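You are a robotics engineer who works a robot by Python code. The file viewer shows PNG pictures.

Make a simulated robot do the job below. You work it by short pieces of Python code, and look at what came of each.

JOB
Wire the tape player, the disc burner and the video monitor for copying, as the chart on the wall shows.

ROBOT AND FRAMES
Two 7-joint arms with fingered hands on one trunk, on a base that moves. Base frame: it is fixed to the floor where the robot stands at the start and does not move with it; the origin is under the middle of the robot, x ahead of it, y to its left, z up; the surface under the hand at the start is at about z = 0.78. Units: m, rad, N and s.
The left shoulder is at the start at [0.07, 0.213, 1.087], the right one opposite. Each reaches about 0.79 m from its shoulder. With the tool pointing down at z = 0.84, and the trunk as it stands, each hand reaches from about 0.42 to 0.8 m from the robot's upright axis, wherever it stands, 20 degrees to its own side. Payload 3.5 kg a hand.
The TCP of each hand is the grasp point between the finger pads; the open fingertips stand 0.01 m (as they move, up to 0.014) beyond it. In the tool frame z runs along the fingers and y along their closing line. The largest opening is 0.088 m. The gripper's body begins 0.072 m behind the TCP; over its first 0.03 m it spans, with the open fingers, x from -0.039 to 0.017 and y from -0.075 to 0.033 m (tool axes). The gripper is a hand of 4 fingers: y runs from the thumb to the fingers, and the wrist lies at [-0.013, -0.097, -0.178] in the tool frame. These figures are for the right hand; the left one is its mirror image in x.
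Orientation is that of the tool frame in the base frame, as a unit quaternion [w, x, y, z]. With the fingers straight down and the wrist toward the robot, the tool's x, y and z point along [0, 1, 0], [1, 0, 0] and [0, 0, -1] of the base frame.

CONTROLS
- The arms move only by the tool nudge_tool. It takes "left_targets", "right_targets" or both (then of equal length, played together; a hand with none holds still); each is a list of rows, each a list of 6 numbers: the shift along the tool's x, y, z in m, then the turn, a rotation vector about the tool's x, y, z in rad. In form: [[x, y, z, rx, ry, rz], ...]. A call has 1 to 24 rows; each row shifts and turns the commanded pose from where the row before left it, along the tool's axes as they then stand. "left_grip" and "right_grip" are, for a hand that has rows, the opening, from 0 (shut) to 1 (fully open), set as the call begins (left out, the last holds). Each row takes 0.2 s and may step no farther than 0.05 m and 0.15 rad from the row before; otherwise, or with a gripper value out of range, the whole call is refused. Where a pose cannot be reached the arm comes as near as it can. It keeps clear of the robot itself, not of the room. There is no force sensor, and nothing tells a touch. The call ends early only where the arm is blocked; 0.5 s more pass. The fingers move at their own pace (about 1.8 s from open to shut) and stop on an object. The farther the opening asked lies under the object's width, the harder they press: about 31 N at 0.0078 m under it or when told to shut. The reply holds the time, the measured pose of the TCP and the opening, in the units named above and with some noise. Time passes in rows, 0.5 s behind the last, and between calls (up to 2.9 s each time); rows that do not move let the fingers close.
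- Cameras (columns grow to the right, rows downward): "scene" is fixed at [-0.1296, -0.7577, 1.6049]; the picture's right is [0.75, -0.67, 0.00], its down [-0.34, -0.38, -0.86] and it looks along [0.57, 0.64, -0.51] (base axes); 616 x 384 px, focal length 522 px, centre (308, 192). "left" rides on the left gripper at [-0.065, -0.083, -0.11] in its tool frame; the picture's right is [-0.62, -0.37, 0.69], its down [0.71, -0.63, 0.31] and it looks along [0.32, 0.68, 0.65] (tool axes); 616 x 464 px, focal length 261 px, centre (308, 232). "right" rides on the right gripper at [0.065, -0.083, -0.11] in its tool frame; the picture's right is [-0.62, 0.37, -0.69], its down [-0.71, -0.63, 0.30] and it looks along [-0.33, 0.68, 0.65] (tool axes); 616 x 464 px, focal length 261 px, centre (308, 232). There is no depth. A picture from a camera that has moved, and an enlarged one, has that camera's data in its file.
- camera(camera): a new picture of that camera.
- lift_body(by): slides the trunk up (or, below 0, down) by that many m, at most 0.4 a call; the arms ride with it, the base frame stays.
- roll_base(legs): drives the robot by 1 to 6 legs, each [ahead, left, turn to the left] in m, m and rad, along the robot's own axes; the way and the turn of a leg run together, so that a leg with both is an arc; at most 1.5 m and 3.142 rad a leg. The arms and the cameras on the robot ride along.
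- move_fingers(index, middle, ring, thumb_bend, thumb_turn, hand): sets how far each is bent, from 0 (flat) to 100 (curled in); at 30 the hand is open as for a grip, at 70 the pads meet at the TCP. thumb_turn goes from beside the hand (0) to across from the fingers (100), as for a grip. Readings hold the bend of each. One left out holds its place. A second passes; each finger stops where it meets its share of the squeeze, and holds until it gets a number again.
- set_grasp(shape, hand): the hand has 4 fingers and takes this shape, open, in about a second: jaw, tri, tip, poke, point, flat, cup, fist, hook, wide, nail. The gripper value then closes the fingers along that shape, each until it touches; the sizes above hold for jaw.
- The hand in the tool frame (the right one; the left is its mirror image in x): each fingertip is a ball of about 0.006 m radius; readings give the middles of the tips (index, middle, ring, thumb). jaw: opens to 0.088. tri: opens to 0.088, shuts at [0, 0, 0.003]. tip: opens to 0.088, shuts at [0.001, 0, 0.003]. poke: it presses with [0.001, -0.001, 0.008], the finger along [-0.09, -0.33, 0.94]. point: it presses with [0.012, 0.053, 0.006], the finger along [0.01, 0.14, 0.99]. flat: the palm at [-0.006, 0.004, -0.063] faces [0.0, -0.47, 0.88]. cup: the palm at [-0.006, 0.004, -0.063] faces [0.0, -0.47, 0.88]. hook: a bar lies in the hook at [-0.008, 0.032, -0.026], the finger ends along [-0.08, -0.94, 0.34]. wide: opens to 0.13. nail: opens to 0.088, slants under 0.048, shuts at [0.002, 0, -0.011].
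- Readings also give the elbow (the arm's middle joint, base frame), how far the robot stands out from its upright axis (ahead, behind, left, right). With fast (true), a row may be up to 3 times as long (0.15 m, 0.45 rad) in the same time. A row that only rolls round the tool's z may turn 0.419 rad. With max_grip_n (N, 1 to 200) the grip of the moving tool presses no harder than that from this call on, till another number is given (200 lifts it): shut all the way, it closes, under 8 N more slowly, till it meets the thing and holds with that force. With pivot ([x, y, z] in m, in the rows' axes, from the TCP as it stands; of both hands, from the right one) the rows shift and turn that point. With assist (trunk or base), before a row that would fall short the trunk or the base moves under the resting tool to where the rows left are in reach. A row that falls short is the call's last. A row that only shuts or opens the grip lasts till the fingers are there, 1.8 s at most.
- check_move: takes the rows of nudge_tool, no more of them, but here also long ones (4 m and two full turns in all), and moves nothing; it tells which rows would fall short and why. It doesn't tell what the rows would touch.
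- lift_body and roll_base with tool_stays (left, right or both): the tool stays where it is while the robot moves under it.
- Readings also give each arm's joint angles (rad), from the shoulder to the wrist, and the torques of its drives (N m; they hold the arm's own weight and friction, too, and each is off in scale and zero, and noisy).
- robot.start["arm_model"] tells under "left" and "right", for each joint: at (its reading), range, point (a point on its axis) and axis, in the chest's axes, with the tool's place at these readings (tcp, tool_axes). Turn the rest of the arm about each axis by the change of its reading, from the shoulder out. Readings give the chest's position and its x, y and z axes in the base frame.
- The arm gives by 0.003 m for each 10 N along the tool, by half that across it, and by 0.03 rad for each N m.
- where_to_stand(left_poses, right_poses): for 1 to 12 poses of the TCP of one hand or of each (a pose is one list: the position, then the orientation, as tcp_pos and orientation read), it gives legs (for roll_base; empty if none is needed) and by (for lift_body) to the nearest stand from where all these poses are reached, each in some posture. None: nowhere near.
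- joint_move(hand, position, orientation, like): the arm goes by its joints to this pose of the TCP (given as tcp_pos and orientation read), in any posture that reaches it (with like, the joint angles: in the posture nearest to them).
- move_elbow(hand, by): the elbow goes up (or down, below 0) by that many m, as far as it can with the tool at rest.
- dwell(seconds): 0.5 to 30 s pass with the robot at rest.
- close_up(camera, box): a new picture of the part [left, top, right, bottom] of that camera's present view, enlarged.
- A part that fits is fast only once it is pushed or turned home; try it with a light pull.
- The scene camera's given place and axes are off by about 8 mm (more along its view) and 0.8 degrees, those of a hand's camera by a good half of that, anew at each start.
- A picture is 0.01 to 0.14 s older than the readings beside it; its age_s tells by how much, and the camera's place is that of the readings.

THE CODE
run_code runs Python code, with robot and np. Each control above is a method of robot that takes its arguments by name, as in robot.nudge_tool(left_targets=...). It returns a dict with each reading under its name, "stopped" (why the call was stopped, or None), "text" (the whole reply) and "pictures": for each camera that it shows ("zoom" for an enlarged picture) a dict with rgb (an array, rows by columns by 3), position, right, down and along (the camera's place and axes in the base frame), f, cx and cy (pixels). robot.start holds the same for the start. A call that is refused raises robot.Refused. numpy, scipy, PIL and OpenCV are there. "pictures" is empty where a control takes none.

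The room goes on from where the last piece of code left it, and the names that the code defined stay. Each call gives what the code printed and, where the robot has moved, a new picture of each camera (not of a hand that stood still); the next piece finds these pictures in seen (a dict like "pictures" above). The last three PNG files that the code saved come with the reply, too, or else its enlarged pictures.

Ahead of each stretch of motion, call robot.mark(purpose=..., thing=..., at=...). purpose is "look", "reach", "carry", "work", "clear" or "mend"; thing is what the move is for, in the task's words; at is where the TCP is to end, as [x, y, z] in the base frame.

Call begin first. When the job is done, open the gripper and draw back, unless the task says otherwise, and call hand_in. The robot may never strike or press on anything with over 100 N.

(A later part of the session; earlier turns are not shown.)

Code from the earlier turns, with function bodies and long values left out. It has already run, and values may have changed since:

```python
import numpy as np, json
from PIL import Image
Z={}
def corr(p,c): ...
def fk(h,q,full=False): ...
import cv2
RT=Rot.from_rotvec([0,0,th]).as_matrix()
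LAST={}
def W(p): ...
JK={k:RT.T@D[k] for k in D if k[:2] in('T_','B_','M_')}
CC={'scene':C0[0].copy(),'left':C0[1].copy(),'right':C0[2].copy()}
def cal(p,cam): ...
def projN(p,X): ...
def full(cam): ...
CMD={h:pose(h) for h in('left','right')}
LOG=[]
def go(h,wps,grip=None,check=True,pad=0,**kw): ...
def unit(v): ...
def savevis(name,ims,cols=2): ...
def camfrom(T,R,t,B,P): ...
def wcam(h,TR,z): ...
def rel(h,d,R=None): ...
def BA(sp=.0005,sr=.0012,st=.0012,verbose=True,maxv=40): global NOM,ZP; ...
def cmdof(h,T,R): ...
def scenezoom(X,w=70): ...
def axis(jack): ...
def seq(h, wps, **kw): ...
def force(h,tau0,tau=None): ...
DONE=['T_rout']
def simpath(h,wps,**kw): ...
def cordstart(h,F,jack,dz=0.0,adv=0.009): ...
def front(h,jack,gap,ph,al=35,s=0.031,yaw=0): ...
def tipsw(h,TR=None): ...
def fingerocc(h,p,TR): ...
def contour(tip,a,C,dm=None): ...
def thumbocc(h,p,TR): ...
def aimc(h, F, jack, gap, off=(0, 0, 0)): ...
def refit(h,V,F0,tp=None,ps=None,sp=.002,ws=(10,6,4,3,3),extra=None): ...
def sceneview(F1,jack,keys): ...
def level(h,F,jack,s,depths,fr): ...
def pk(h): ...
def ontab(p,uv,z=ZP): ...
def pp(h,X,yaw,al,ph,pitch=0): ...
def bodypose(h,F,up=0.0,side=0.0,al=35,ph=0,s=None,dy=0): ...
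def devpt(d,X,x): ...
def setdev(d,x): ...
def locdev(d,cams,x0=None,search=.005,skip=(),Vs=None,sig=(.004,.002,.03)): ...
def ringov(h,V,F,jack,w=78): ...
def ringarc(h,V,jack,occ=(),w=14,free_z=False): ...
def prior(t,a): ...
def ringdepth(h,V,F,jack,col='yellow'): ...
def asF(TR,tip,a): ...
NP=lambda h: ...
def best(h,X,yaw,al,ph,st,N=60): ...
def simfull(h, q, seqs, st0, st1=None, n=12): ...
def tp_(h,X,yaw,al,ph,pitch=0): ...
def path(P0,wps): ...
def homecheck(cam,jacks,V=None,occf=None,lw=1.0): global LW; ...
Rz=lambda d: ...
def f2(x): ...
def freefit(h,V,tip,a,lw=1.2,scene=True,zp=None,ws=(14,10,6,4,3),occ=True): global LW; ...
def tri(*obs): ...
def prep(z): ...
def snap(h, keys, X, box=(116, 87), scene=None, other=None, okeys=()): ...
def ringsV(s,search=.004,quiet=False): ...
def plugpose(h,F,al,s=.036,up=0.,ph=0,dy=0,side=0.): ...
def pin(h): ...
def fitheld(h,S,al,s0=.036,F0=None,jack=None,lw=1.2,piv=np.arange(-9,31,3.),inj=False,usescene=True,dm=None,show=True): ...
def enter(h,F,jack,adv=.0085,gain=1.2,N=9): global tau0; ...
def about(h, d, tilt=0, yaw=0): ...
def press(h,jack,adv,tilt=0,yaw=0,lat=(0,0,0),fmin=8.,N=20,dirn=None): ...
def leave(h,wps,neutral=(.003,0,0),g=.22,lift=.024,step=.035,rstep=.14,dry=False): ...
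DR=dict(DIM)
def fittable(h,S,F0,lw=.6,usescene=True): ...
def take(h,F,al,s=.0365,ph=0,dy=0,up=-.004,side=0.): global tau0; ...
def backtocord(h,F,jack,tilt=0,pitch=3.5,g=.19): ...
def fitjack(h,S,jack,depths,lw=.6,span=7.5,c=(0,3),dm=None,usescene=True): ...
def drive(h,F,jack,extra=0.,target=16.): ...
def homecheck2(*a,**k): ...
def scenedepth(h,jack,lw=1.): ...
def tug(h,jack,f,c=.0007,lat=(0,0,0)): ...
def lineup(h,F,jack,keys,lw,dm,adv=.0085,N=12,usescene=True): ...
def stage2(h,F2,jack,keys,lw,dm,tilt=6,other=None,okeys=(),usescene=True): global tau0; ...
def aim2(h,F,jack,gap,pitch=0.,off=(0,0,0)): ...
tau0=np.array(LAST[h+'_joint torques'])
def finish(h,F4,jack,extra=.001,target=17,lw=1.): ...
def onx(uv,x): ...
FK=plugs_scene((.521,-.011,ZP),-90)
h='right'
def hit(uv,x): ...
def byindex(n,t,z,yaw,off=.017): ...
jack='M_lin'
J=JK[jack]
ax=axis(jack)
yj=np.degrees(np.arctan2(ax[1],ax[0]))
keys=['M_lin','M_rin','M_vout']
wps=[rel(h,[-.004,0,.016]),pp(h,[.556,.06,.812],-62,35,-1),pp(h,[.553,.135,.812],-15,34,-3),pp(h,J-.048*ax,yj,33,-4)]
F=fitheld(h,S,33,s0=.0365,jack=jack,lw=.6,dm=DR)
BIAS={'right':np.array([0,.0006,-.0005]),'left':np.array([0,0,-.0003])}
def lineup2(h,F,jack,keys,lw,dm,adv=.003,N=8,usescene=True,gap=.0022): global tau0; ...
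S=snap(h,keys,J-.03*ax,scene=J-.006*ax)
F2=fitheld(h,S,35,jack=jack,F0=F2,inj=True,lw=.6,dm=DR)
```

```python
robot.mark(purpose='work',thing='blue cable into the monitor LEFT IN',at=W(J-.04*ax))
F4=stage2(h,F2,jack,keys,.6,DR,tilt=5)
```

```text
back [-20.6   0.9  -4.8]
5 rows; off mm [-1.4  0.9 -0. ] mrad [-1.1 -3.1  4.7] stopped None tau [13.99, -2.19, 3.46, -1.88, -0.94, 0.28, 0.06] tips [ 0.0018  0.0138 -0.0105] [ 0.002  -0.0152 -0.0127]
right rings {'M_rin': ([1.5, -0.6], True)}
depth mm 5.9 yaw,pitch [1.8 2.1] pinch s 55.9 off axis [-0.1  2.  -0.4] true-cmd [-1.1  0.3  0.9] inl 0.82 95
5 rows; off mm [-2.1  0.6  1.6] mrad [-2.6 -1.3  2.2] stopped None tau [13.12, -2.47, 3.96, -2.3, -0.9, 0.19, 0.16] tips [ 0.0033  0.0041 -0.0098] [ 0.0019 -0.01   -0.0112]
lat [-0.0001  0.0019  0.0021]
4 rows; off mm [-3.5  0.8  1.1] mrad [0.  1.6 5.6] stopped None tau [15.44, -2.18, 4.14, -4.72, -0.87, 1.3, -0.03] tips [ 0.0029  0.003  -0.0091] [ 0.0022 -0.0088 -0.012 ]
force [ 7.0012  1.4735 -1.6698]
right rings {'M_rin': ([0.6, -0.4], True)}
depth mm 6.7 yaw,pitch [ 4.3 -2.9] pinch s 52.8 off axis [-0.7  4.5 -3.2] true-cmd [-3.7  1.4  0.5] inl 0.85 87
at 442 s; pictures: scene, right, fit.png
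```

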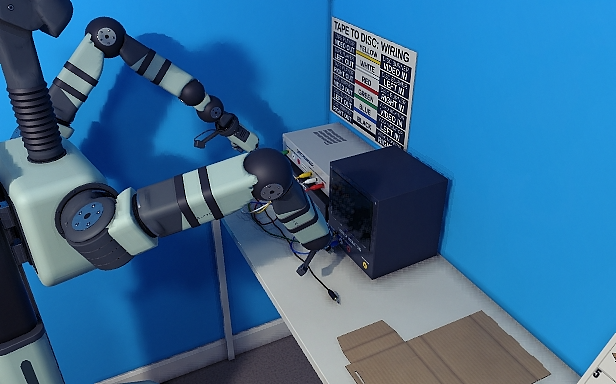

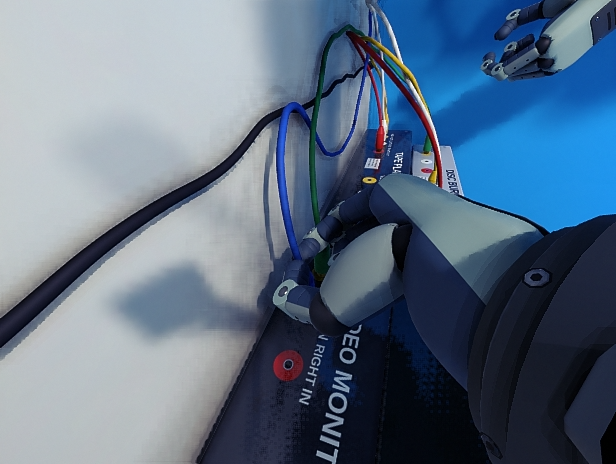

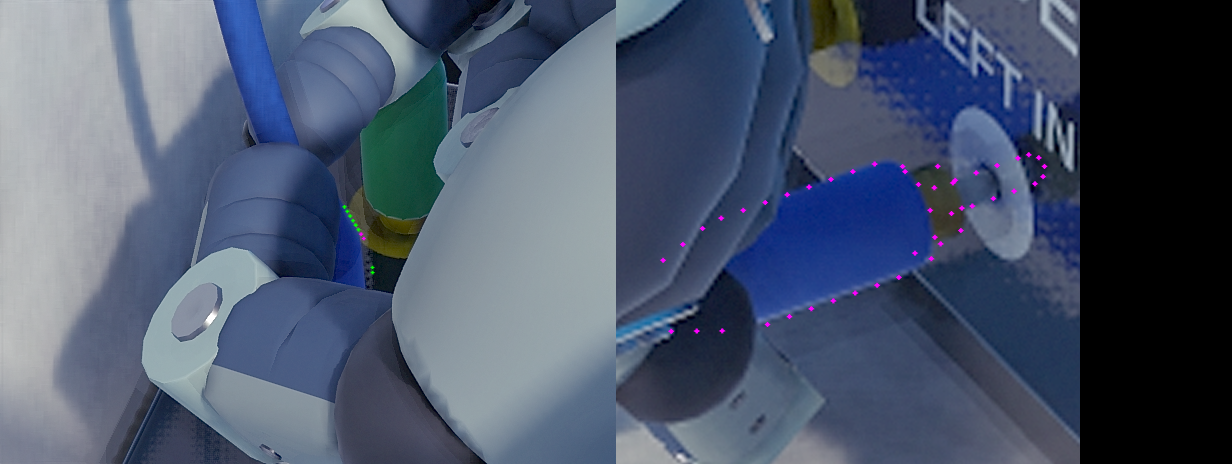

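```python
def straight(h,F,jack,w=.7):
    X=F['TR'][0]+F['TR'][1]@pk(h);a=unit(w*unit(JK[jack]-X)+(1-w)*F['a']);print('pinch off jack axis',np.round(((X-JK[jack])-((X-JK[jack])@axis(jack))*axis(jack))*1000,1));return dict(F,a=a,tip=JK[jack]+F['depth']*a)
F5=straight(h,F4,jack,.85)
f,ok=finish(h,F5,jack,lw=.8);print(f,ok)
```

```text
pinch off jack axis [-0.   1.2 -0.9]
lat [ 0.     -0.0004  0.0004] adv 0.014
5 rows; off mm [-10.4   1.9  -0.6] mrad [-0.7  5.9  5.8] stopped None tau [18.05, -1.16, 4.82, -9.44, -0.98, 3.11, -0.29] tips [ 0.0038  0.0033 -0.0106] [ 0.003  -0.0091 -0.0131]
force [16.9209  1.6869 -0.688 ]
scene depths {'M_lin': 13.2}
3 rows; off mm [ 1.  -0.6  0.2] mrad [-0.2 -4.8  2.8] stopped None tau [13.27, -3.13, 3.08, -0.6, -0.84, -0.37, 0.2] tips [ 0.0032  0.0047 -0.0093] [ 0.0014 -0.0099 -0.0108]
pull [-3.0996  0.2266 -0.8072]
scene depths {'M_lin': 13.1}
16.97472903375109 True
at 445 s; pictures: scene, depth.png
```

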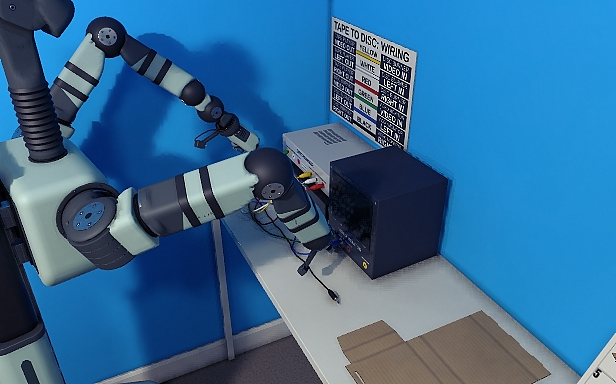

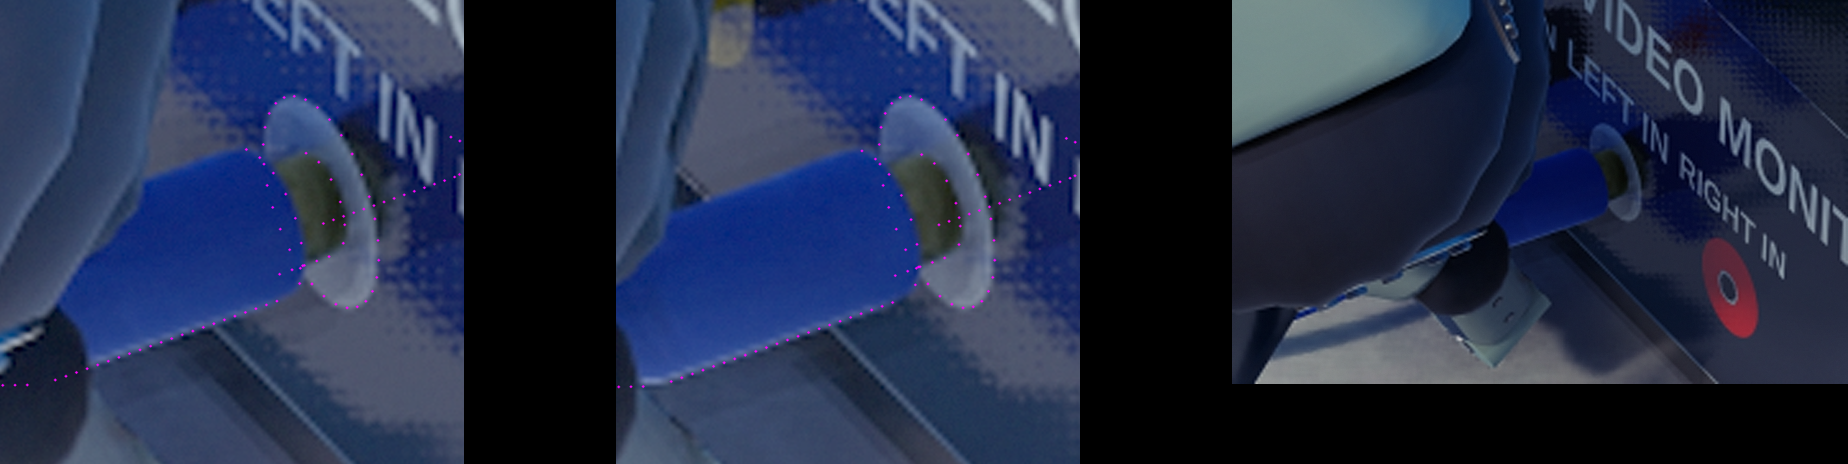

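```python
DONE.append('M_lin') if isinstance(DONE,list) else DONE.add('M_lin')
T,R=bodypose(h,FK,up=.014,al=35,s=.0365,ph=-1,dy=0)
wps=[pp(h,[.545,.11,.832],-35,36,-2),cmdof(h,T,R)]
res=simpath(h,[rel(h,-CMD[h][1][:,2]*.018)]+wps)
robot.mark(purpose='reach',thing='black cable, plug by the monitor',at=W(T))
r=leave(h,wps,neutral=(.0025,0,0),g=.21,lift=.018)
if r is not None:
    X=FK['tip']-.03*FK['a'];S=snap(h,['M_vout','M_rin'],X,scene=X);F=fittable(h,S,FK,lw=1.2)
```

```text
max t {'elb': np.float64(0.049), 'j5': np.float64(0.151), 'wr': np.float64(0.11), 'j7': np.float64(0.092), 'cam': np.float64(0.135), 'tcp': np.float64(0.165)} min cam z 0.843 err 0.0 q end [2.04 0.21 0.38 1.88 1.07 0.44 0.01]
every row is in reach
16 rows [[ -0.2   0.3   0.6]
 [  1.3 -13.    2.3]] None [2.033, 0.222, 0.386, 1.885, 1.08, 0.461, 0.019]
right rings {'M_vout': ([-0.4, -1.6], True)}
plug [ 0.5208 -0.0109  0.7861] yaw -88.7 inl 0.72 true-cmd [0.1 1.2 0. ]
at 448 s; pictures: scene, right, fit.png
```

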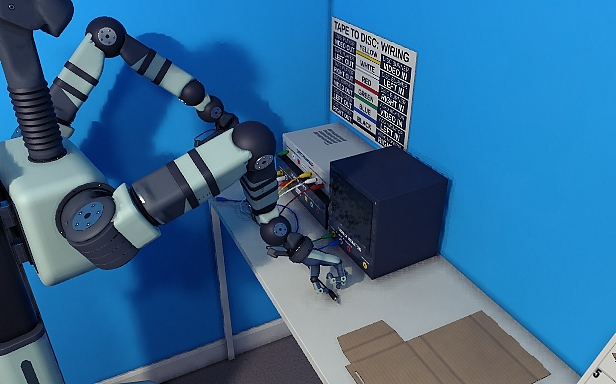

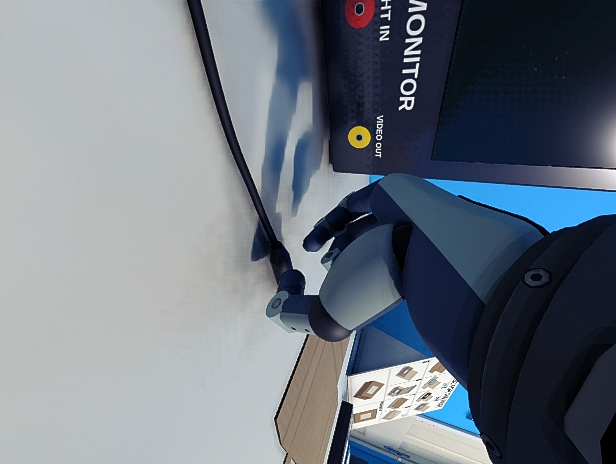

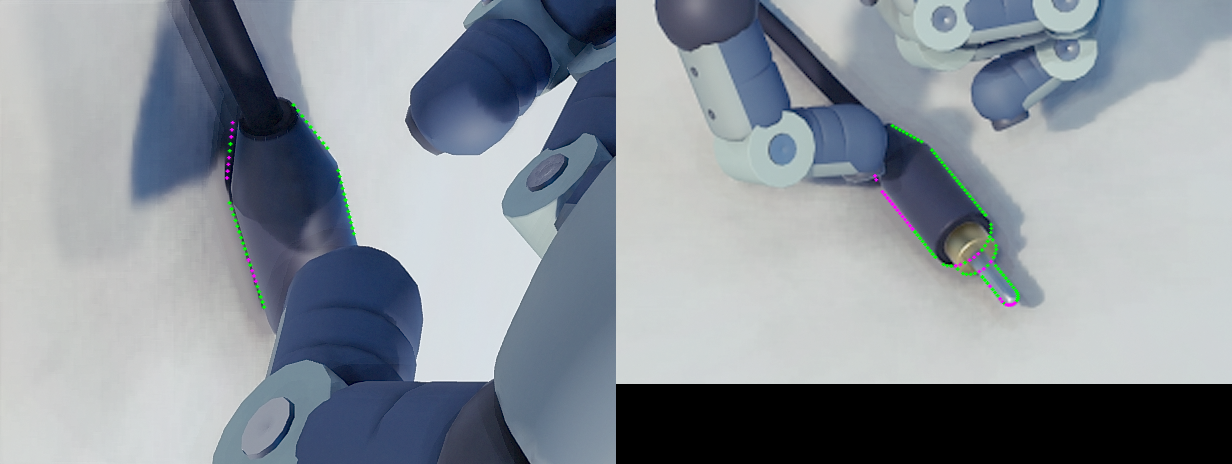

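```python
robot.mark(purpose='reach',thing='black cable, plug by the monitor',at=W(F['tip']-.0365*F['a']))
FK2=F;take(h,F,35,ph=-1,up=-.003)
```

```text
descend [ -1.5  -1.3 -16.5]
3 rows; off mm [-0.   1.7  2.3] mrad [ -1.8 -12.6   3.6] stopped None | []
[[0.5368, 0.0264, 0.7858], [0.5043, 0.0251, 0.7862]] [ 0.3698  0.3339 -8.0679]
5 rows; off mm [0.3 0.8 2.9] mrad [ -0.2 -13.8   3.9] stopped None tau [9.07, -0.41, 3.39, 1.21, -0.75, -0.88, 0.14] tips [ 0.0033  0.0105 -0.011 ] [ 0.0012 -0.0125 -0.0128]
[[0.5314, 0.0265, 0.7849], [0.5084, 0.0252, 0.7871]] [-4.0682  1.8763 -7.5971] 0.0117
at 451 s; pictures: scene, right, g.png
```

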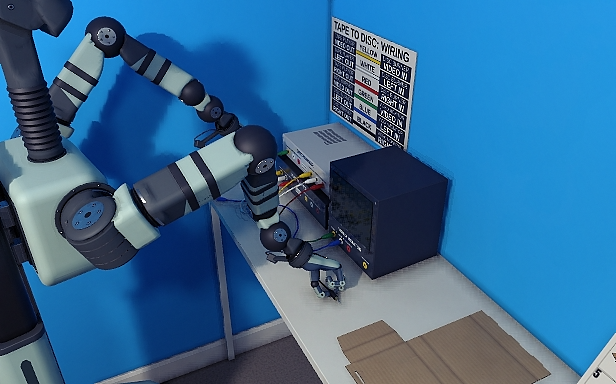

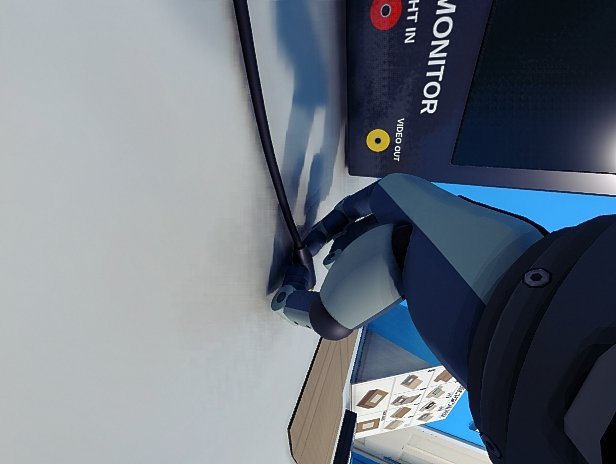

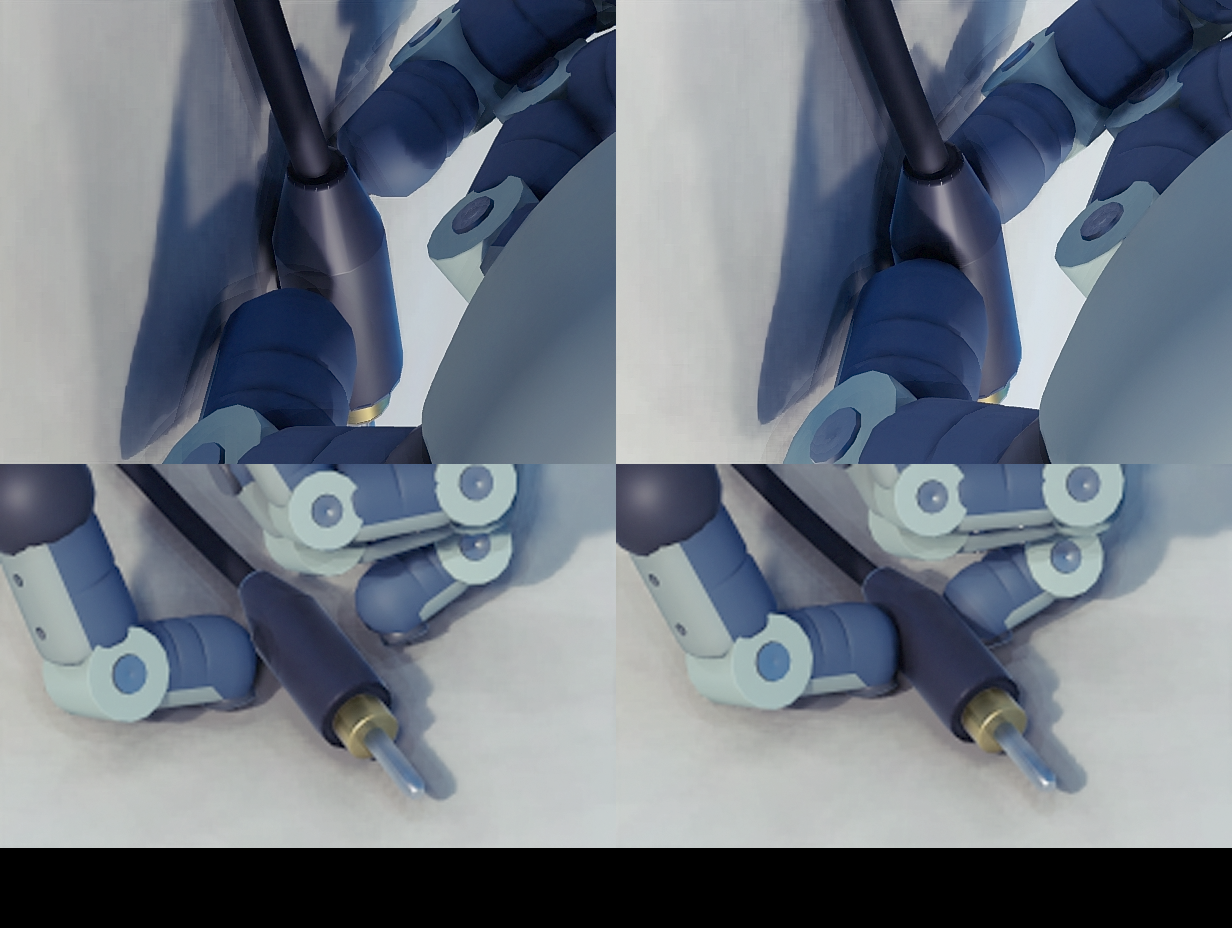

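```python
jack='M_rin';J=JK[jack];ax=axis(jack);yj=np.degrees(np.arctan2(ax[1],ax[0]));keys=['M_rin','M_vout']
wps=[rel(h,[0,0,.016]),pp(h,[.53,.055,.812],-58,35,-1),pp(h,[.553,.112,.812],-14,34,-3),pp(h,J-.048*ax+[0,0,.001],yj,33,-4)]
res=simpath(h,wps,step=.03,rstep=.14)
robot.mark(purpose='carry',thing='black cable to the monitor RIGHT IN',at=W(wps[-1][0]))
r=go(h,wps,step=.03,rstep=.14,max_grip_n=4)
S=snap(h,keys,J-.044*ax,scene=J-.012*ax);print(LAST['right_finger_gap'])
F=fitheld(h,S,33,s0=.0365,jack=jack,lw=1.2,dm=DR)
```

```text
max t {'elb': np.float64(0.043), 'j5': np.float64(0.145), 'wr': np.float64(0.105), 'j7': np.float64(0.081), 'cam': np.float64(0.13), 'tcp': np.float64(0.131)} min cam z 0.843 err 0.0 q end [ 2.04  0.52  0.05  1.58 -0.58 -0.1  -1.91]
every row is in reach
13 rows; off mm [-0.2  0.5 -0.5] mrad [ 1.3 -4.2  1. ] stopped None | []
0.0082
right no rings
own  jack-tip [ 7.8 -2.2  3.2] yaw,pitch [1.2 0.1] alpha 33.1 s 39.6 off [ 0.1 -1.7  1.6] inl 0.9 50
both jack-tip [ 8.  -1.4  2.9] yaw,pitch [0.3 0.4] alpha 32.8 s 39.3 off [ 0.1 -1.5  1.5] inl 0.69 94
at 454 s; pictures: scene, right, fit.png
```

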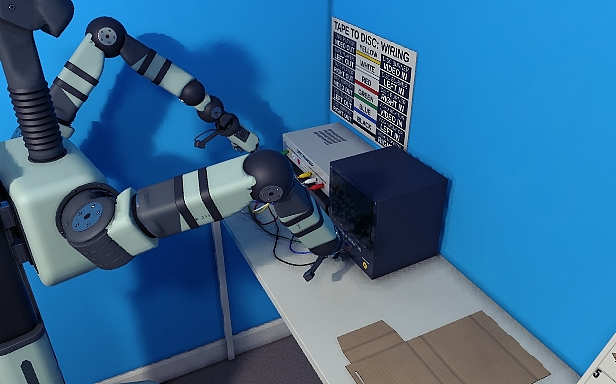

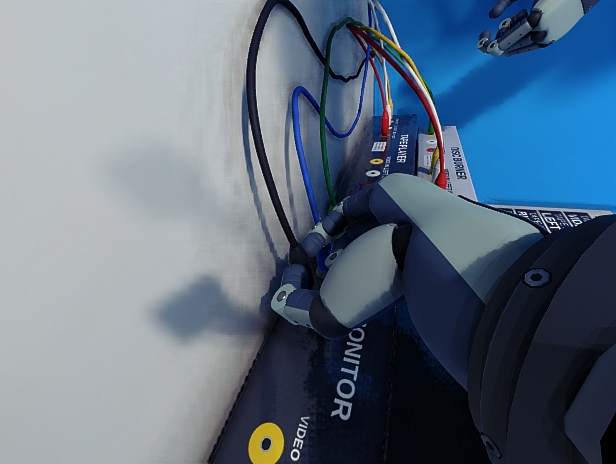

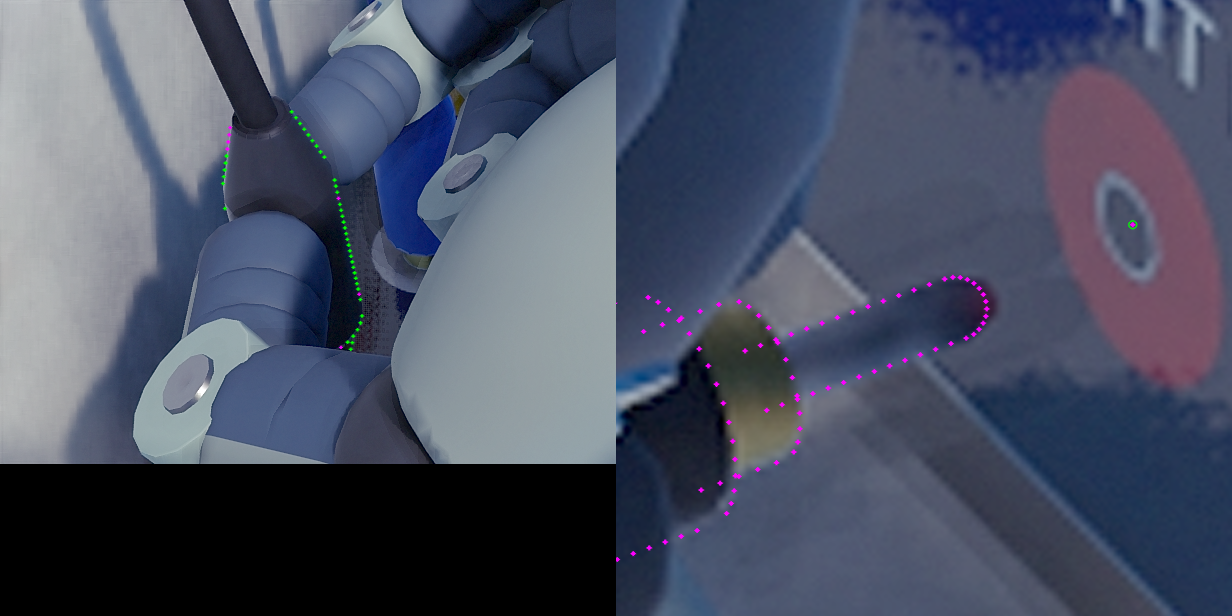

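```python
robot.mark(purpose='work',thing='black cable into the monitor RIGHT IN',at=W(J-.03*ax))
F2=lineup2(h,F,jack,keys,1.2,DR,gap=.0026)
```

```text
3 rows; off mm [-0.6  0.1  0.5] mrad [-0.9 -9.7  3.8] stopped None | []
right rings {'M_vout': ([-0.3, -1.0], True)}
own  jack-tip [ 3.6 -0.9 -0.7] yaw,pitch [ 1.4 -0.9] alpha 33.5 s 38.9 off [ 0.1 -1.   1.2] inl 0.92 49
both jack-tip [ 3.7  0.3 -1.1] yaw,pitch [-0.2 -0.4] alpha 32.9 s 38.7 off [ 0.  -0.9  1.2] inl 0.61 97
lat [-0.   0.7 -1.6] gap 3.7 0.0082
4 rows; off mm [-2.1  1.1  0.6] mrad [ 0.9 -5.   2.7] stopped None tau [13.91, -3.39, 3.38, -2.52, -0.9, 0.34, 0.11] tips [ 0.0033  0.0088 -0.0095] [ 0.0021 -0.012  -0.011 ]
force [ 1.0673  0.6649 -0.6611] 0.008
right rings {'M_vout': ([0.2, -0.1], True)}
own  jack-tip [-1.7 -1.2  0.9] yaw,pitch [-0.3 -1.6] alpha 33.9 s 39.1 off [ 0.1 -1.2  1.3] inl 0.92 49
both jack-tip [-1.7 -0.3  0.6] yaw,pitch [-1.2 -1.2] alpha 33.5 s 39.1 off [ 0.  -1.   1.3] inl 0.65 80
at 456 s; pictures: scene, right, fit1.png, fit.png
```

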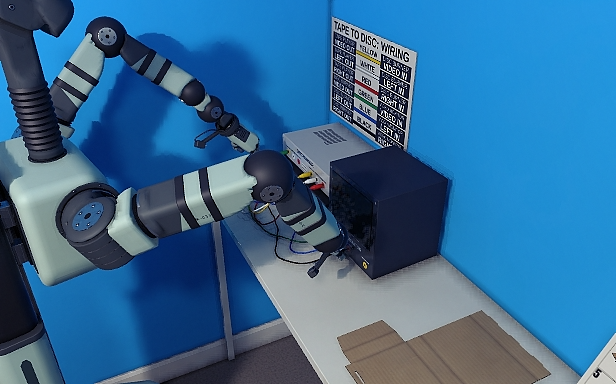

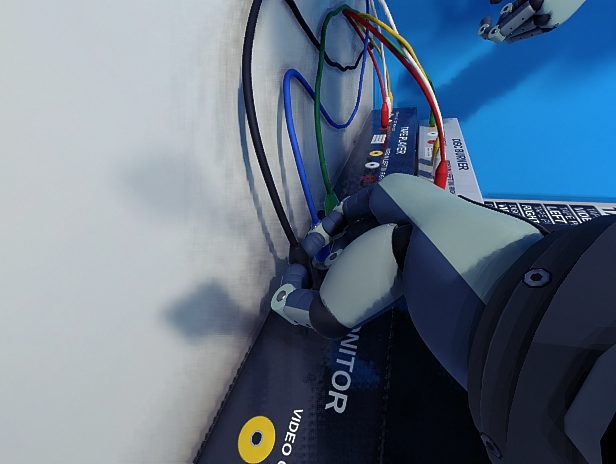

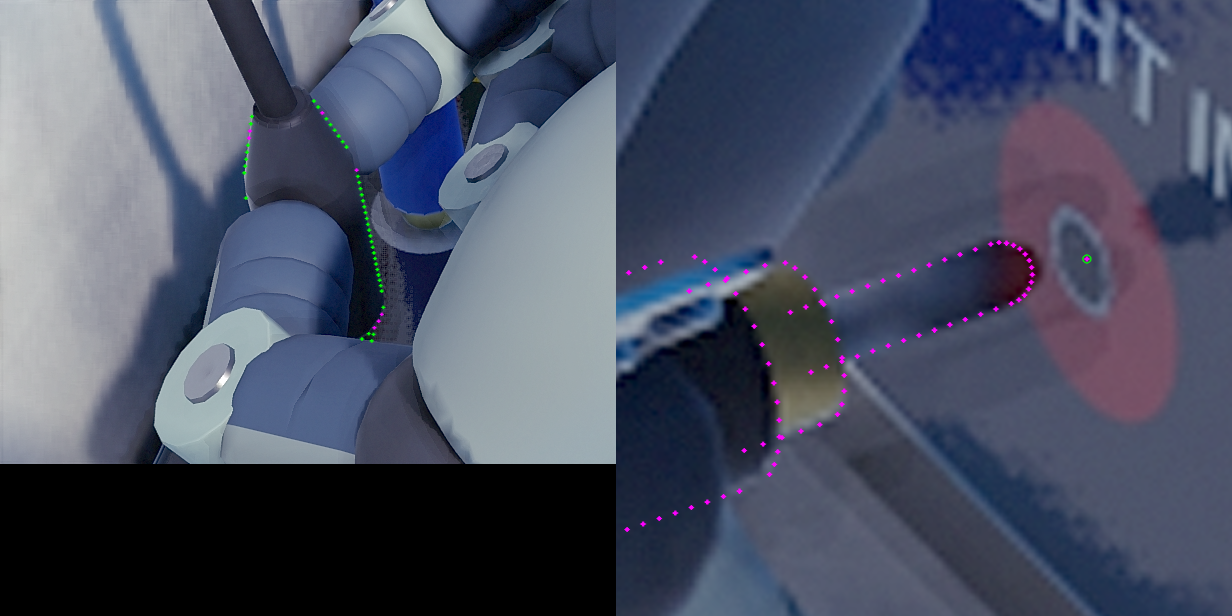

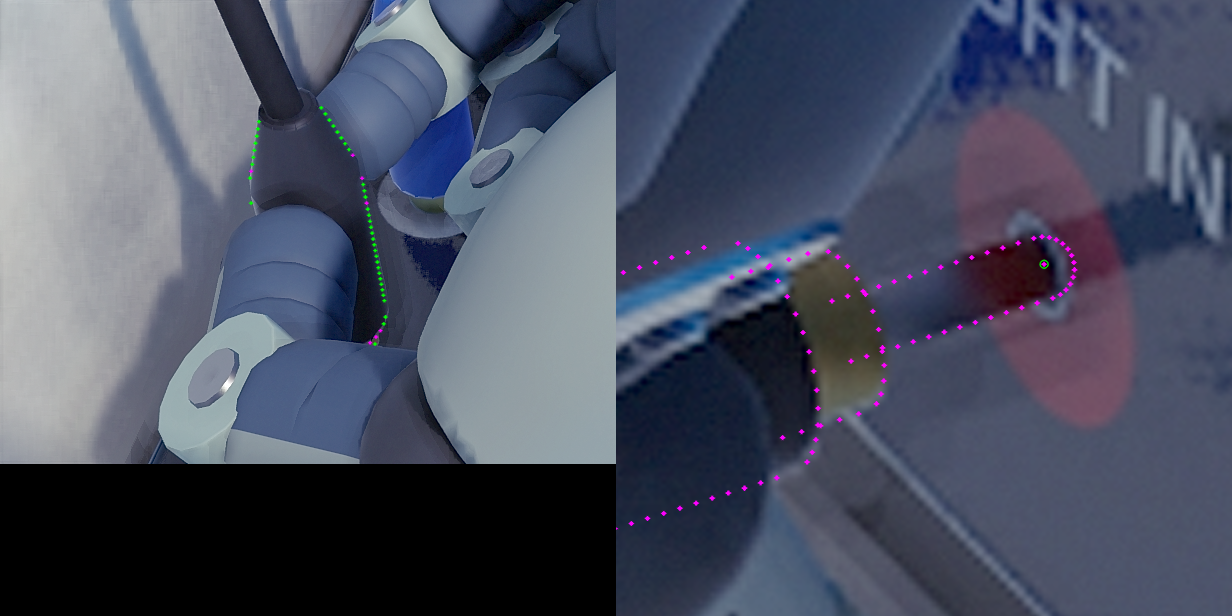

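```python
seq(h,[rel(h,ax*d+np.array([0,-.0004,.0002])*min(1,d/.003)) for d in(.001,.0035,.0062)],max_grip_n=12);print('force',force(h,tau0)[0],LAST[h+'_finger_gap'])
S=snap(h,keys,J-.03*ax,scene=J-.006*ax);F2=fitheld(h,S,35,jack=jack,F0=F2,inj=True,lw=1.2,dm=DR);print(F2['depth'])
```

```text
3 rows; off mm [-3.3  1.9  0.6] mrad [ 0.3 -5.1  4.6] stopped None tau [14.44, -2.82, 3.73, -4.04, -0.86, 0.81, 0.03] tips [ 0.0033  0.0088 -0.0095] [ 0.0019 -0.0124 -0.0125]
force [ 3.6103  0.2042 -0.1505] 0.007
right rings {'M_vout': ([0.3, 0.2], True)}
own  jack-tip [-6.  -1.4  0.5] yaw,pitch [ 0.3 -1.2] alpha 33.5 s 38.0 off [ 0.1 -1.   1.7] inl 0.88 52
both jack-tip [-5.4 -0.6  0.4] yaw,pitch [ 0.  -1.6] alpha 34.0 s 37.4 off [ 0.1 -0.4  1.3] inl 0.6 70
0.005442143121762583
at 457 s; pictures: scene, right, fit.png
```

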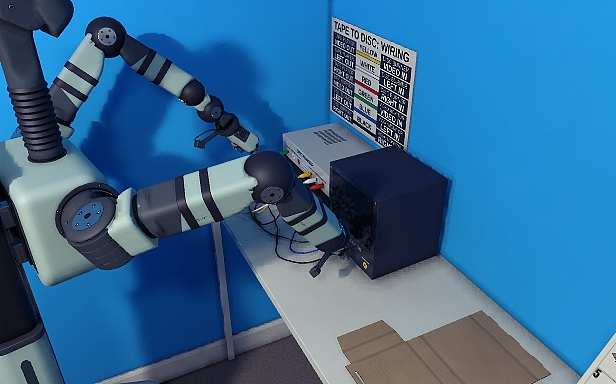

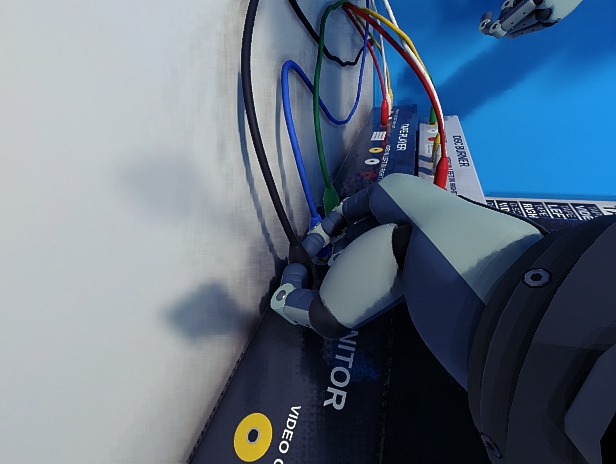

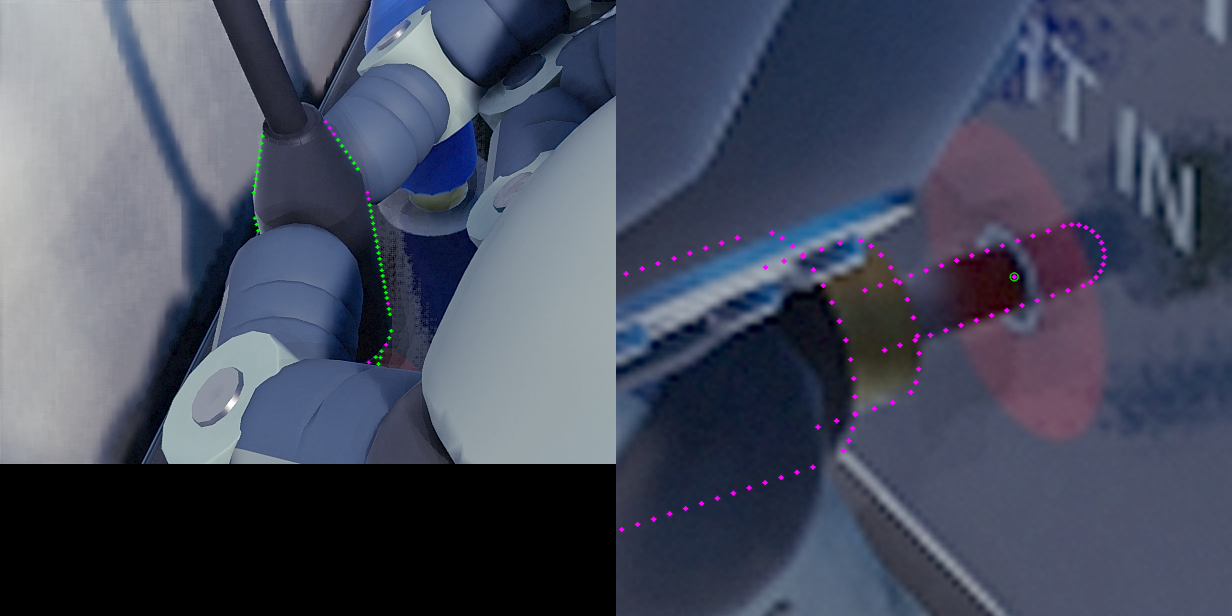

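```python
robot.mark(purpose='work',thing='black cable into the monitor RIGHT IN',at=W(J-.04*ax))
F4=stage2(h,F2,jack,keys,1.2,DR,tilt=5)
```

```text
back [-19.9  -1.2  -5.4]
5 rows; off mm [-1.8  1.1  0.7] mrad [ 0.6 -0.5  2.8] stopped None tau [13.53, -3.38, 3.41, -2.3, -0.82, 0.1, 0.15] tips [ 0.0023  0.0146 -0.01  ] [ 0.0019 -0.0156 -0.0127]
right no rings
depth mm 6.1 yaw,pitch [-0.8  3.7] pinch s 56.7 off axis [ 0.  -1.1  0.2] true-cmd [-1.4  1.2  0.2] inl 0.65 97
STOP
at 459 s; pictures: scene, right, fit.png
```

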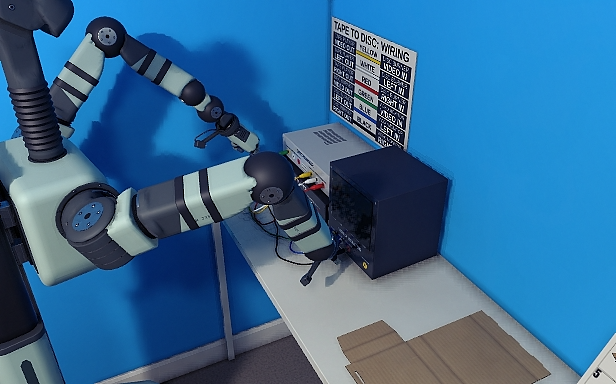

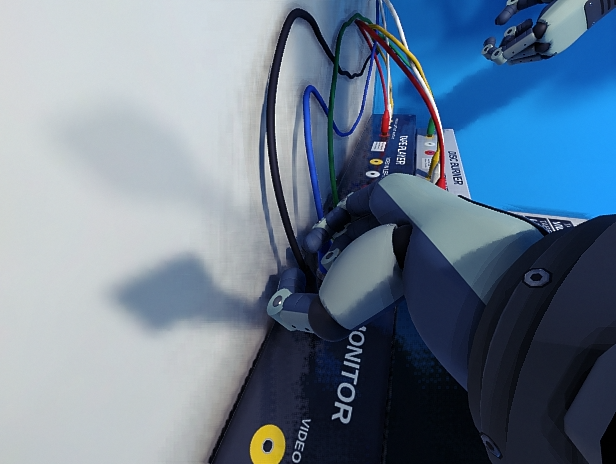

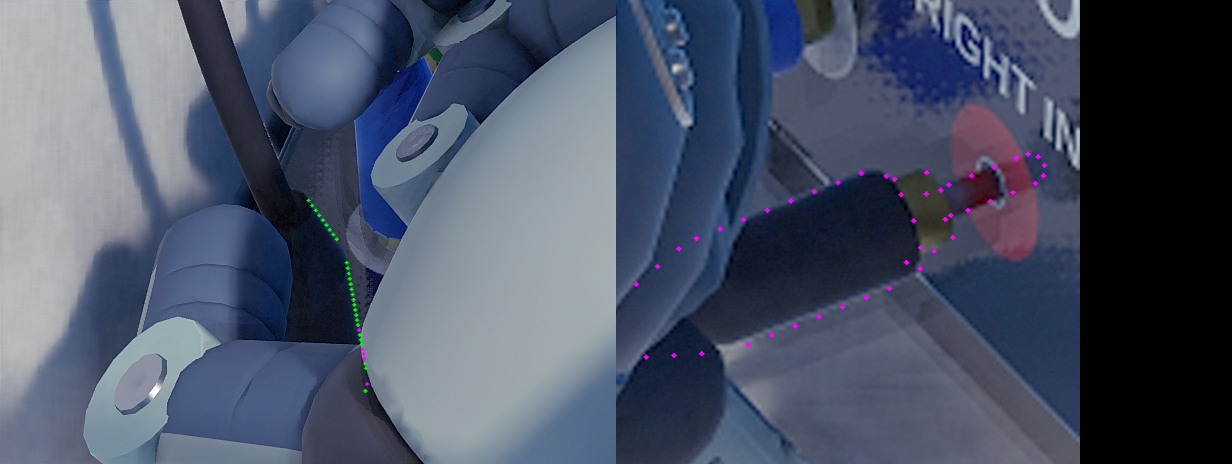

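```python
F3=F4;tau0=np.array(LAST[h+'_joint torques']);cordstart(h,F3,jack,dz=-.0002,adv=.0125-F3['depth'])
S=snap(h,keys,J-.036*ax,scene=J-.012*ax);F4=fitjack(h,S,jack,[5,6,7,8,9,10,11],span=6,c=(0,0),dm=DR,lw=1.2);F5=straight(h,F4,jack,.8)
```

```text
5 rows; off mm [-1.1  0.4 -0.3] mrad [ 0.6 -0.5  2.8] stopped None tau [13.43, -2.62, 3.34, -2.45, -1.07, 0.38, 0.08] tips [ 0.003   0.0041 -0.0103] [ 0.0015 -0.0092 -0.0113]
lat [ 0.     -0.001   0.0038]
4 rows; off mm [-5.2  0.8 -0.1] mrad [-2.5  3.4  4.2] stopped None tau [15.33, -3.04, 4.09, -4.88, -0.89, 1.42, -0.04] tips [ 0.003   0.0041 -0.0103] [ 0.0015 -0.0092 -0.0113]
force [ 7.5751  0.7352 -0.6562]
right no rings
depth mm 8.1 yaw,pitch [-2.3  1. ] pinch s 55.5 off axis [ 0.  -2.6 -1. ] true-cmd [-5.   0.5 -1.5] inl 0.69 85
pinch off jack axis [ 0.  -0.6 -2. ]
at 461 s; pictures: scene, right, fit.png
```

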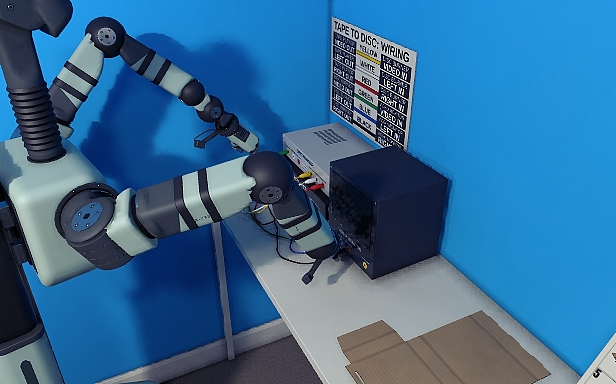

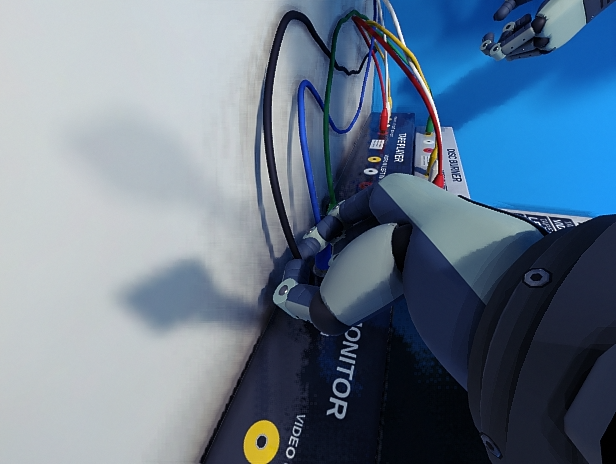

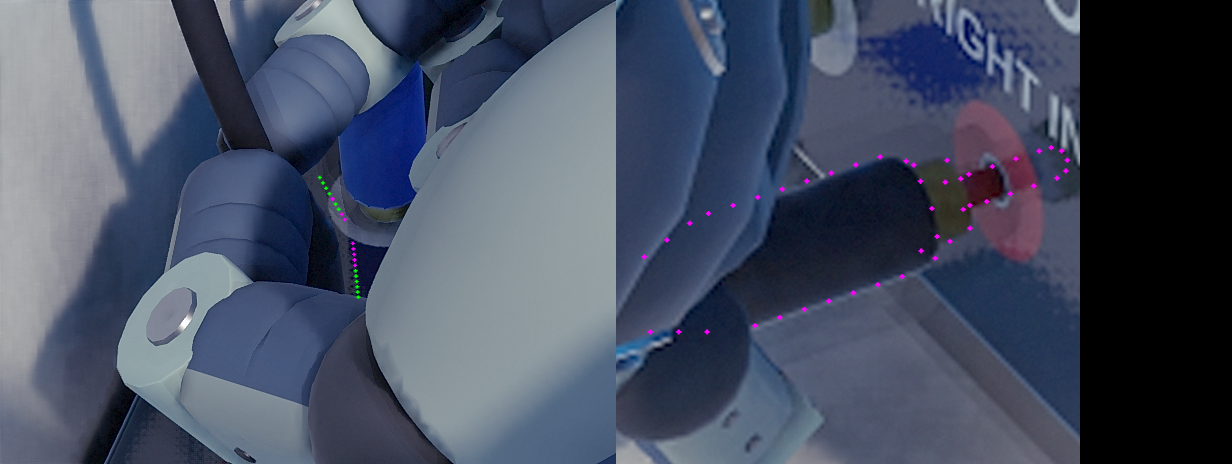

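```python
F5['depth']=.0074
f,ok=finish(h,F5,jack,lw=1.2);print(f,ok)
```

```text
lat [-0.      0.0001  0.0015] adv 0.0129
5 rows; off mm [-9.5  0.1 -0.6] mrad [-3.2  7.8  4.5] stopped None tau [18.16, -2.67, 5.09, -9.32, -1.23, 3.21, -0.28] tips [ 0.0038  0.004  -0.011 ] [ 0.0036 -0.0079 -0.0118]
force [17.3427  1.3539  0.6007]
scene depths {'M_rin': 13.3}
3 rows; off mm [3.5 0.  0.5] mrad [ 1.5 -2.2  0.9] stopped None tau [13.2, -2.85, 3.01, -0.3, -1.04, -0.53, 0.19] tips [ 0.0044  0.0038 -0.01  ] [ 0.0033 -0.0081 -0.0112]
pull [-5.7625 -1.71    3.1971]
scene depths {'M_rin': 13.2}
17.38295477733347 True
at 464 s; pictures: scene, depth.png
```

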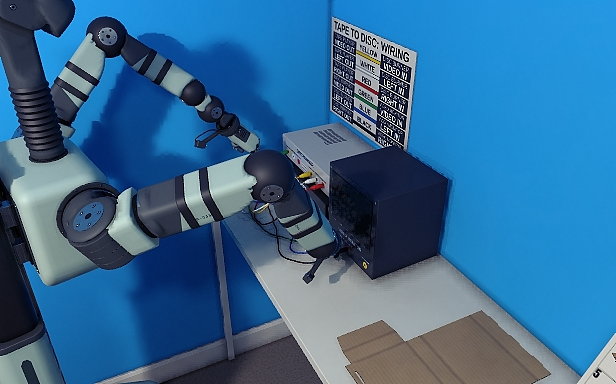

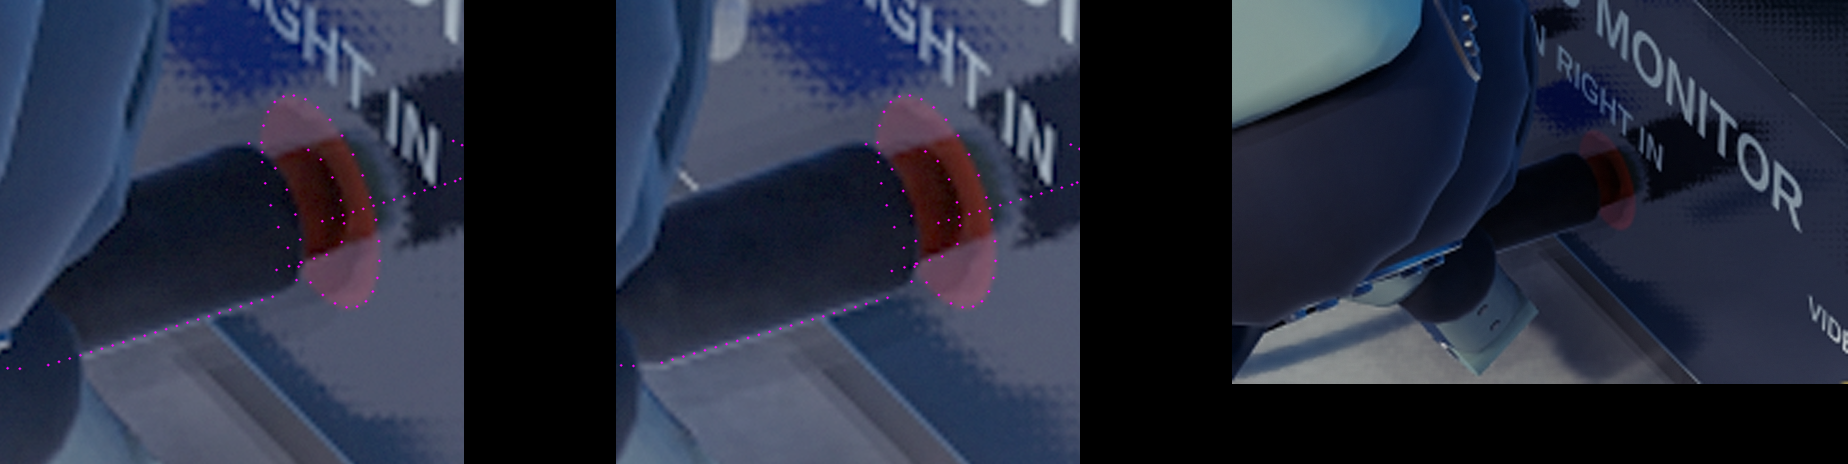

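```python
DONE.append('M_rin') if isinstance(DONE,list) else DONE.add('M_rin')
ps=cal(Z['S0'],'scene');C=ps['position'];print(C)
def segd(a,b,c,d):
    u=np.linspace(0,1,25)[:,None];A=a+u*(b-a);v=np.linspace(0,1,120)[:,None];B=c+v*(d-c);return np.linalg.norm(A[:,None]-B[None],axis=2).min()
tg=dict(Bl=JK['B_lout'],Br=JK['B_rout'],Bc=JK['B_rout']-[.06,0,0],blue=np.array([.44,.53,.786]),black=np.array([.52,.57,.786]))
import io,contextlib
def trial(X,yaw,al,ph):
    wps=[rel(h,-CMD[h][1][:,2]*.02),pp(h,X,yaw,al,ph)]
    with contextlib.redirect_stdout(io.StringIO()) as b:res=simpath(h,wps)
    A,e,q=res[-1];c=RT.T@np.array(LAST['chest position']);Cx=RT.T@np.array(LAST['chest axes']).T;sh=c+Cx@fk(h,q,True)[2][1]
    ds={k:round(min(segd(sh,A['elb'],C,x)-.055,segd(A['elb'],A['wr'],C,x)-.05,segd(A['wr'],A['tcp'],C,x)-.04),3) for k,x in tg.items()}
    T,R=wps[-1];p=corr(camfrom(T,R,*NOM[h],{}),CC[h]) if False else wcam(h,(T,R),full(h) if 'PR' not in Z else Z['PR'])
    print(X,yaw,al,ph,'elb',np.round(A['elb'],2),{k:float(v) for k,v in ds.items()},'uv',np.round(projN(p,JK['B_lout'])),'d',round(np.linalg.norm(JK['B_lout']-p['position']),2),b.getvalue().split('\n')[1][:30])
Z['PR']=full(h)
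for X,yaw,al,ph in[((.50,.15,.90),0,40,0),((.45,.0,.86),0,50,0),((.45,-.05,.86),10,60,0),((.52,.2,.95),0,70,0),((.55,.25,.93),20,70,-20),((.55,.2,.92),20,60,-30),((.48,-.1,.86),0,40,0),((.52,-.05,.86),0,70,-10)]:trial(X,yaw,al,ph)
print([(np.round(a[0],2).tolist()) for hh,a,b in LOG if hh=='right'])
```

```text
[ 0.0754 -0.772   1.6175]
(0.5, 0.15, 0.9) 0 40 0 elb [ 0.29 -0.04  1.28] {'Bl': 0.027, 'Br': 0.031, 'Bc': -0.003, 'blue': 0.014, 'black': -0.028} uv [378. 177.] d 0.51 every row is in reach
(0.45, 0.0, 0.86) 0 50 0 elb [ 0.25 -0.15  1.23] {'Bl': 0.052, 'Br': 0.055, 'Bc': 0.029, 'blue': -0.045, 'black': -0.023} uv [390. 166.] d 0.67 every row is in reach
(0.45, -0.05, 0.86) 10 60 0 elb [ 0.24 -0.18  1.2 ] {'Bl': 0.074, 'Br': 0.075, 'Bc': 0.052, 'blue': -0.022, 'black': 0.002} uv [360. 190.] d 0.72 every row is in reach
(0.52, 0.2, 0.95) 0 70 0 elb [ 0.31 -0.04  1.26] {'Bl': 0.037, 'Br': 0.046, 'Bc': 0.013, 'blue': -0.008, 'black': -0.048} uv [315. 148.] d 0.46 every row is in reach
(0.55, 0.25, 0.93) 20 70 -20 elb [ 0.35 -0.05  1.16] {'Bl': 0.01, 'Br': 0.011, 'Bc': -0.016, 'blue': -0.051, 'black': -0.046} uv [244. 189.] d 0.41 every row is in reach
(0.55, 0.2, 0.92) 20 60 -30 elb [ 0.34 -0.09  1.15] {'Bl': 0.035, 'Br': 0.032, 'Bc': 0.014, 'blue': -0.03, 'black': -0.016} uv [242. 193.] d 0.45 every row is in reach
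(0.48, -0.1, 0.86) 0 40 0 elb [ 0.24 -0.17  1.23] {'Bl': 0.062, 'Br': 0.065, 'Bc': 0.039, 'blue': -0.045, 'black': -0.013} uv [412. 138.] d 0.74 every row is in reach
(0.52, -0.05, 0.86) 0 70 -10 elb [ 0.25 -0.2   1.14] {'Bl': 0.112, 'Br': 0.109, 'Bc': 0.092, 'blue': 0.032, 'black': 0.053} uv [351. 102.] d 0.68 every row is in reach
[[0.48, 0.21, 0.8], [0.48, 0.21, 0.78], [0.59, 0.35, 0.89], [0.61, 0.35, 0.88], [0.49, 0.18, 0.77], [0.6, 0.38, 0.89], [0.61, 0.38, 0.89], [0.56, 0.12, 0.78], [0.6, 0.31, 0.89], [0.61, 0.31, 0.89], [0.46, 0.13, 0.77], [0.58, 0.2, 0.8], [0.59, 0.2, 0.8], [0.59, 0.2, 0.8], [0.58, 0.01, 0.77], [0.58, 0.17, 0.8], [0.59, 0.17, 0.8], [0.52, 0.02, 0.78], [0.59, 0.13, 0.8], [0.59, 0.13, 0.8]]
at 464 s; pictures: scene
```

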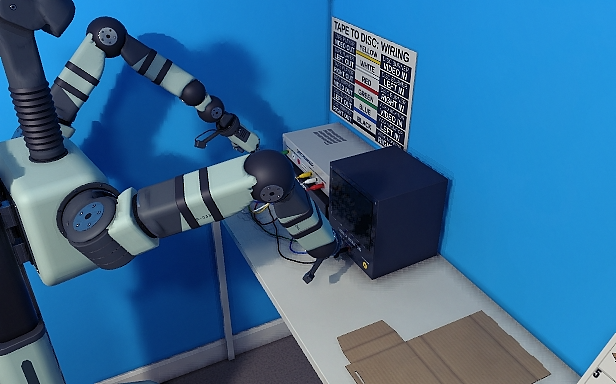

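```python
for X,yaw,al,ph in[((.52,-.04,.90),0,75,-15),((.52,-.04,.89),5,80,-15),((.50,-.04,.88),10,78,-15)]:trial(X,yaw,al,ph)
wps=[pp(h,[.535,.08,.86],2,52,-8),pp(h,[.51,-.04,.885],5,78,-15)]
robot.mark(purpose='clear',thing='black cable at the monitor',at=W(wps[-1][0]))
r=leave(h,wps,neutral=(.0045,0,0),g=.21,lift=.02)
d,ims=homecheck2('scene',['M_vin','M_lin','M_rin'],rng=2.5);savevis('depth',ims,3)
z2=scenezoom(np.array([.52,.46,.80]),130);Image.fromarray(cv2.resize((255*(z2['rgb']/255.)**.65).astype('u1'),None,fx=2,fy=2,interpolation=cv2.INTER_CUBIC)).save('z1.png')
```

```text
(0.52, -0.04, 0.9) 0 75 -15 elb [ 0.24 -0.2   1.15] {'Bl': 0.117, 'Br': 0.115, 'Bc': 0.097, 'blue': 0.035, 'black': 0.056} uv [317.  74.] d 0.67 every row is in reach
(0.52, -0.04, 0.89) 5 80 -15 elb [ 0.24 -0.21  1.12] {'Bl': 0.137, 'Br': 0.134, 'Bc': 0.118, 'blue': 0.054, 'black': 0.078} uv [307.  88.] d 0.67 every row is in reach
(0.5, -0.04, 0.88) 10 78 -15 elb [ 0.23 -0.21  1.12] {'Bl': 0.144, 'Br': 0.141, 'Bc': 0.124, 'blue': 0.059, 'black': 0.084} uv [295. 121.] d 0.68 every row is in reach
10 rows [[-2.1  0.8  1.7]
 [-6.2 -6.1  2.4]] None [2.255, 1.243, -0.311, 1.813, -1.223, -0.204, -2.841]
scene depths {'M_vin': 13.8, 'M_lin': 13.6, 'M_rin': 14.1}
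at 467 s; pictures: scene, right, depth.png, z1.png
```

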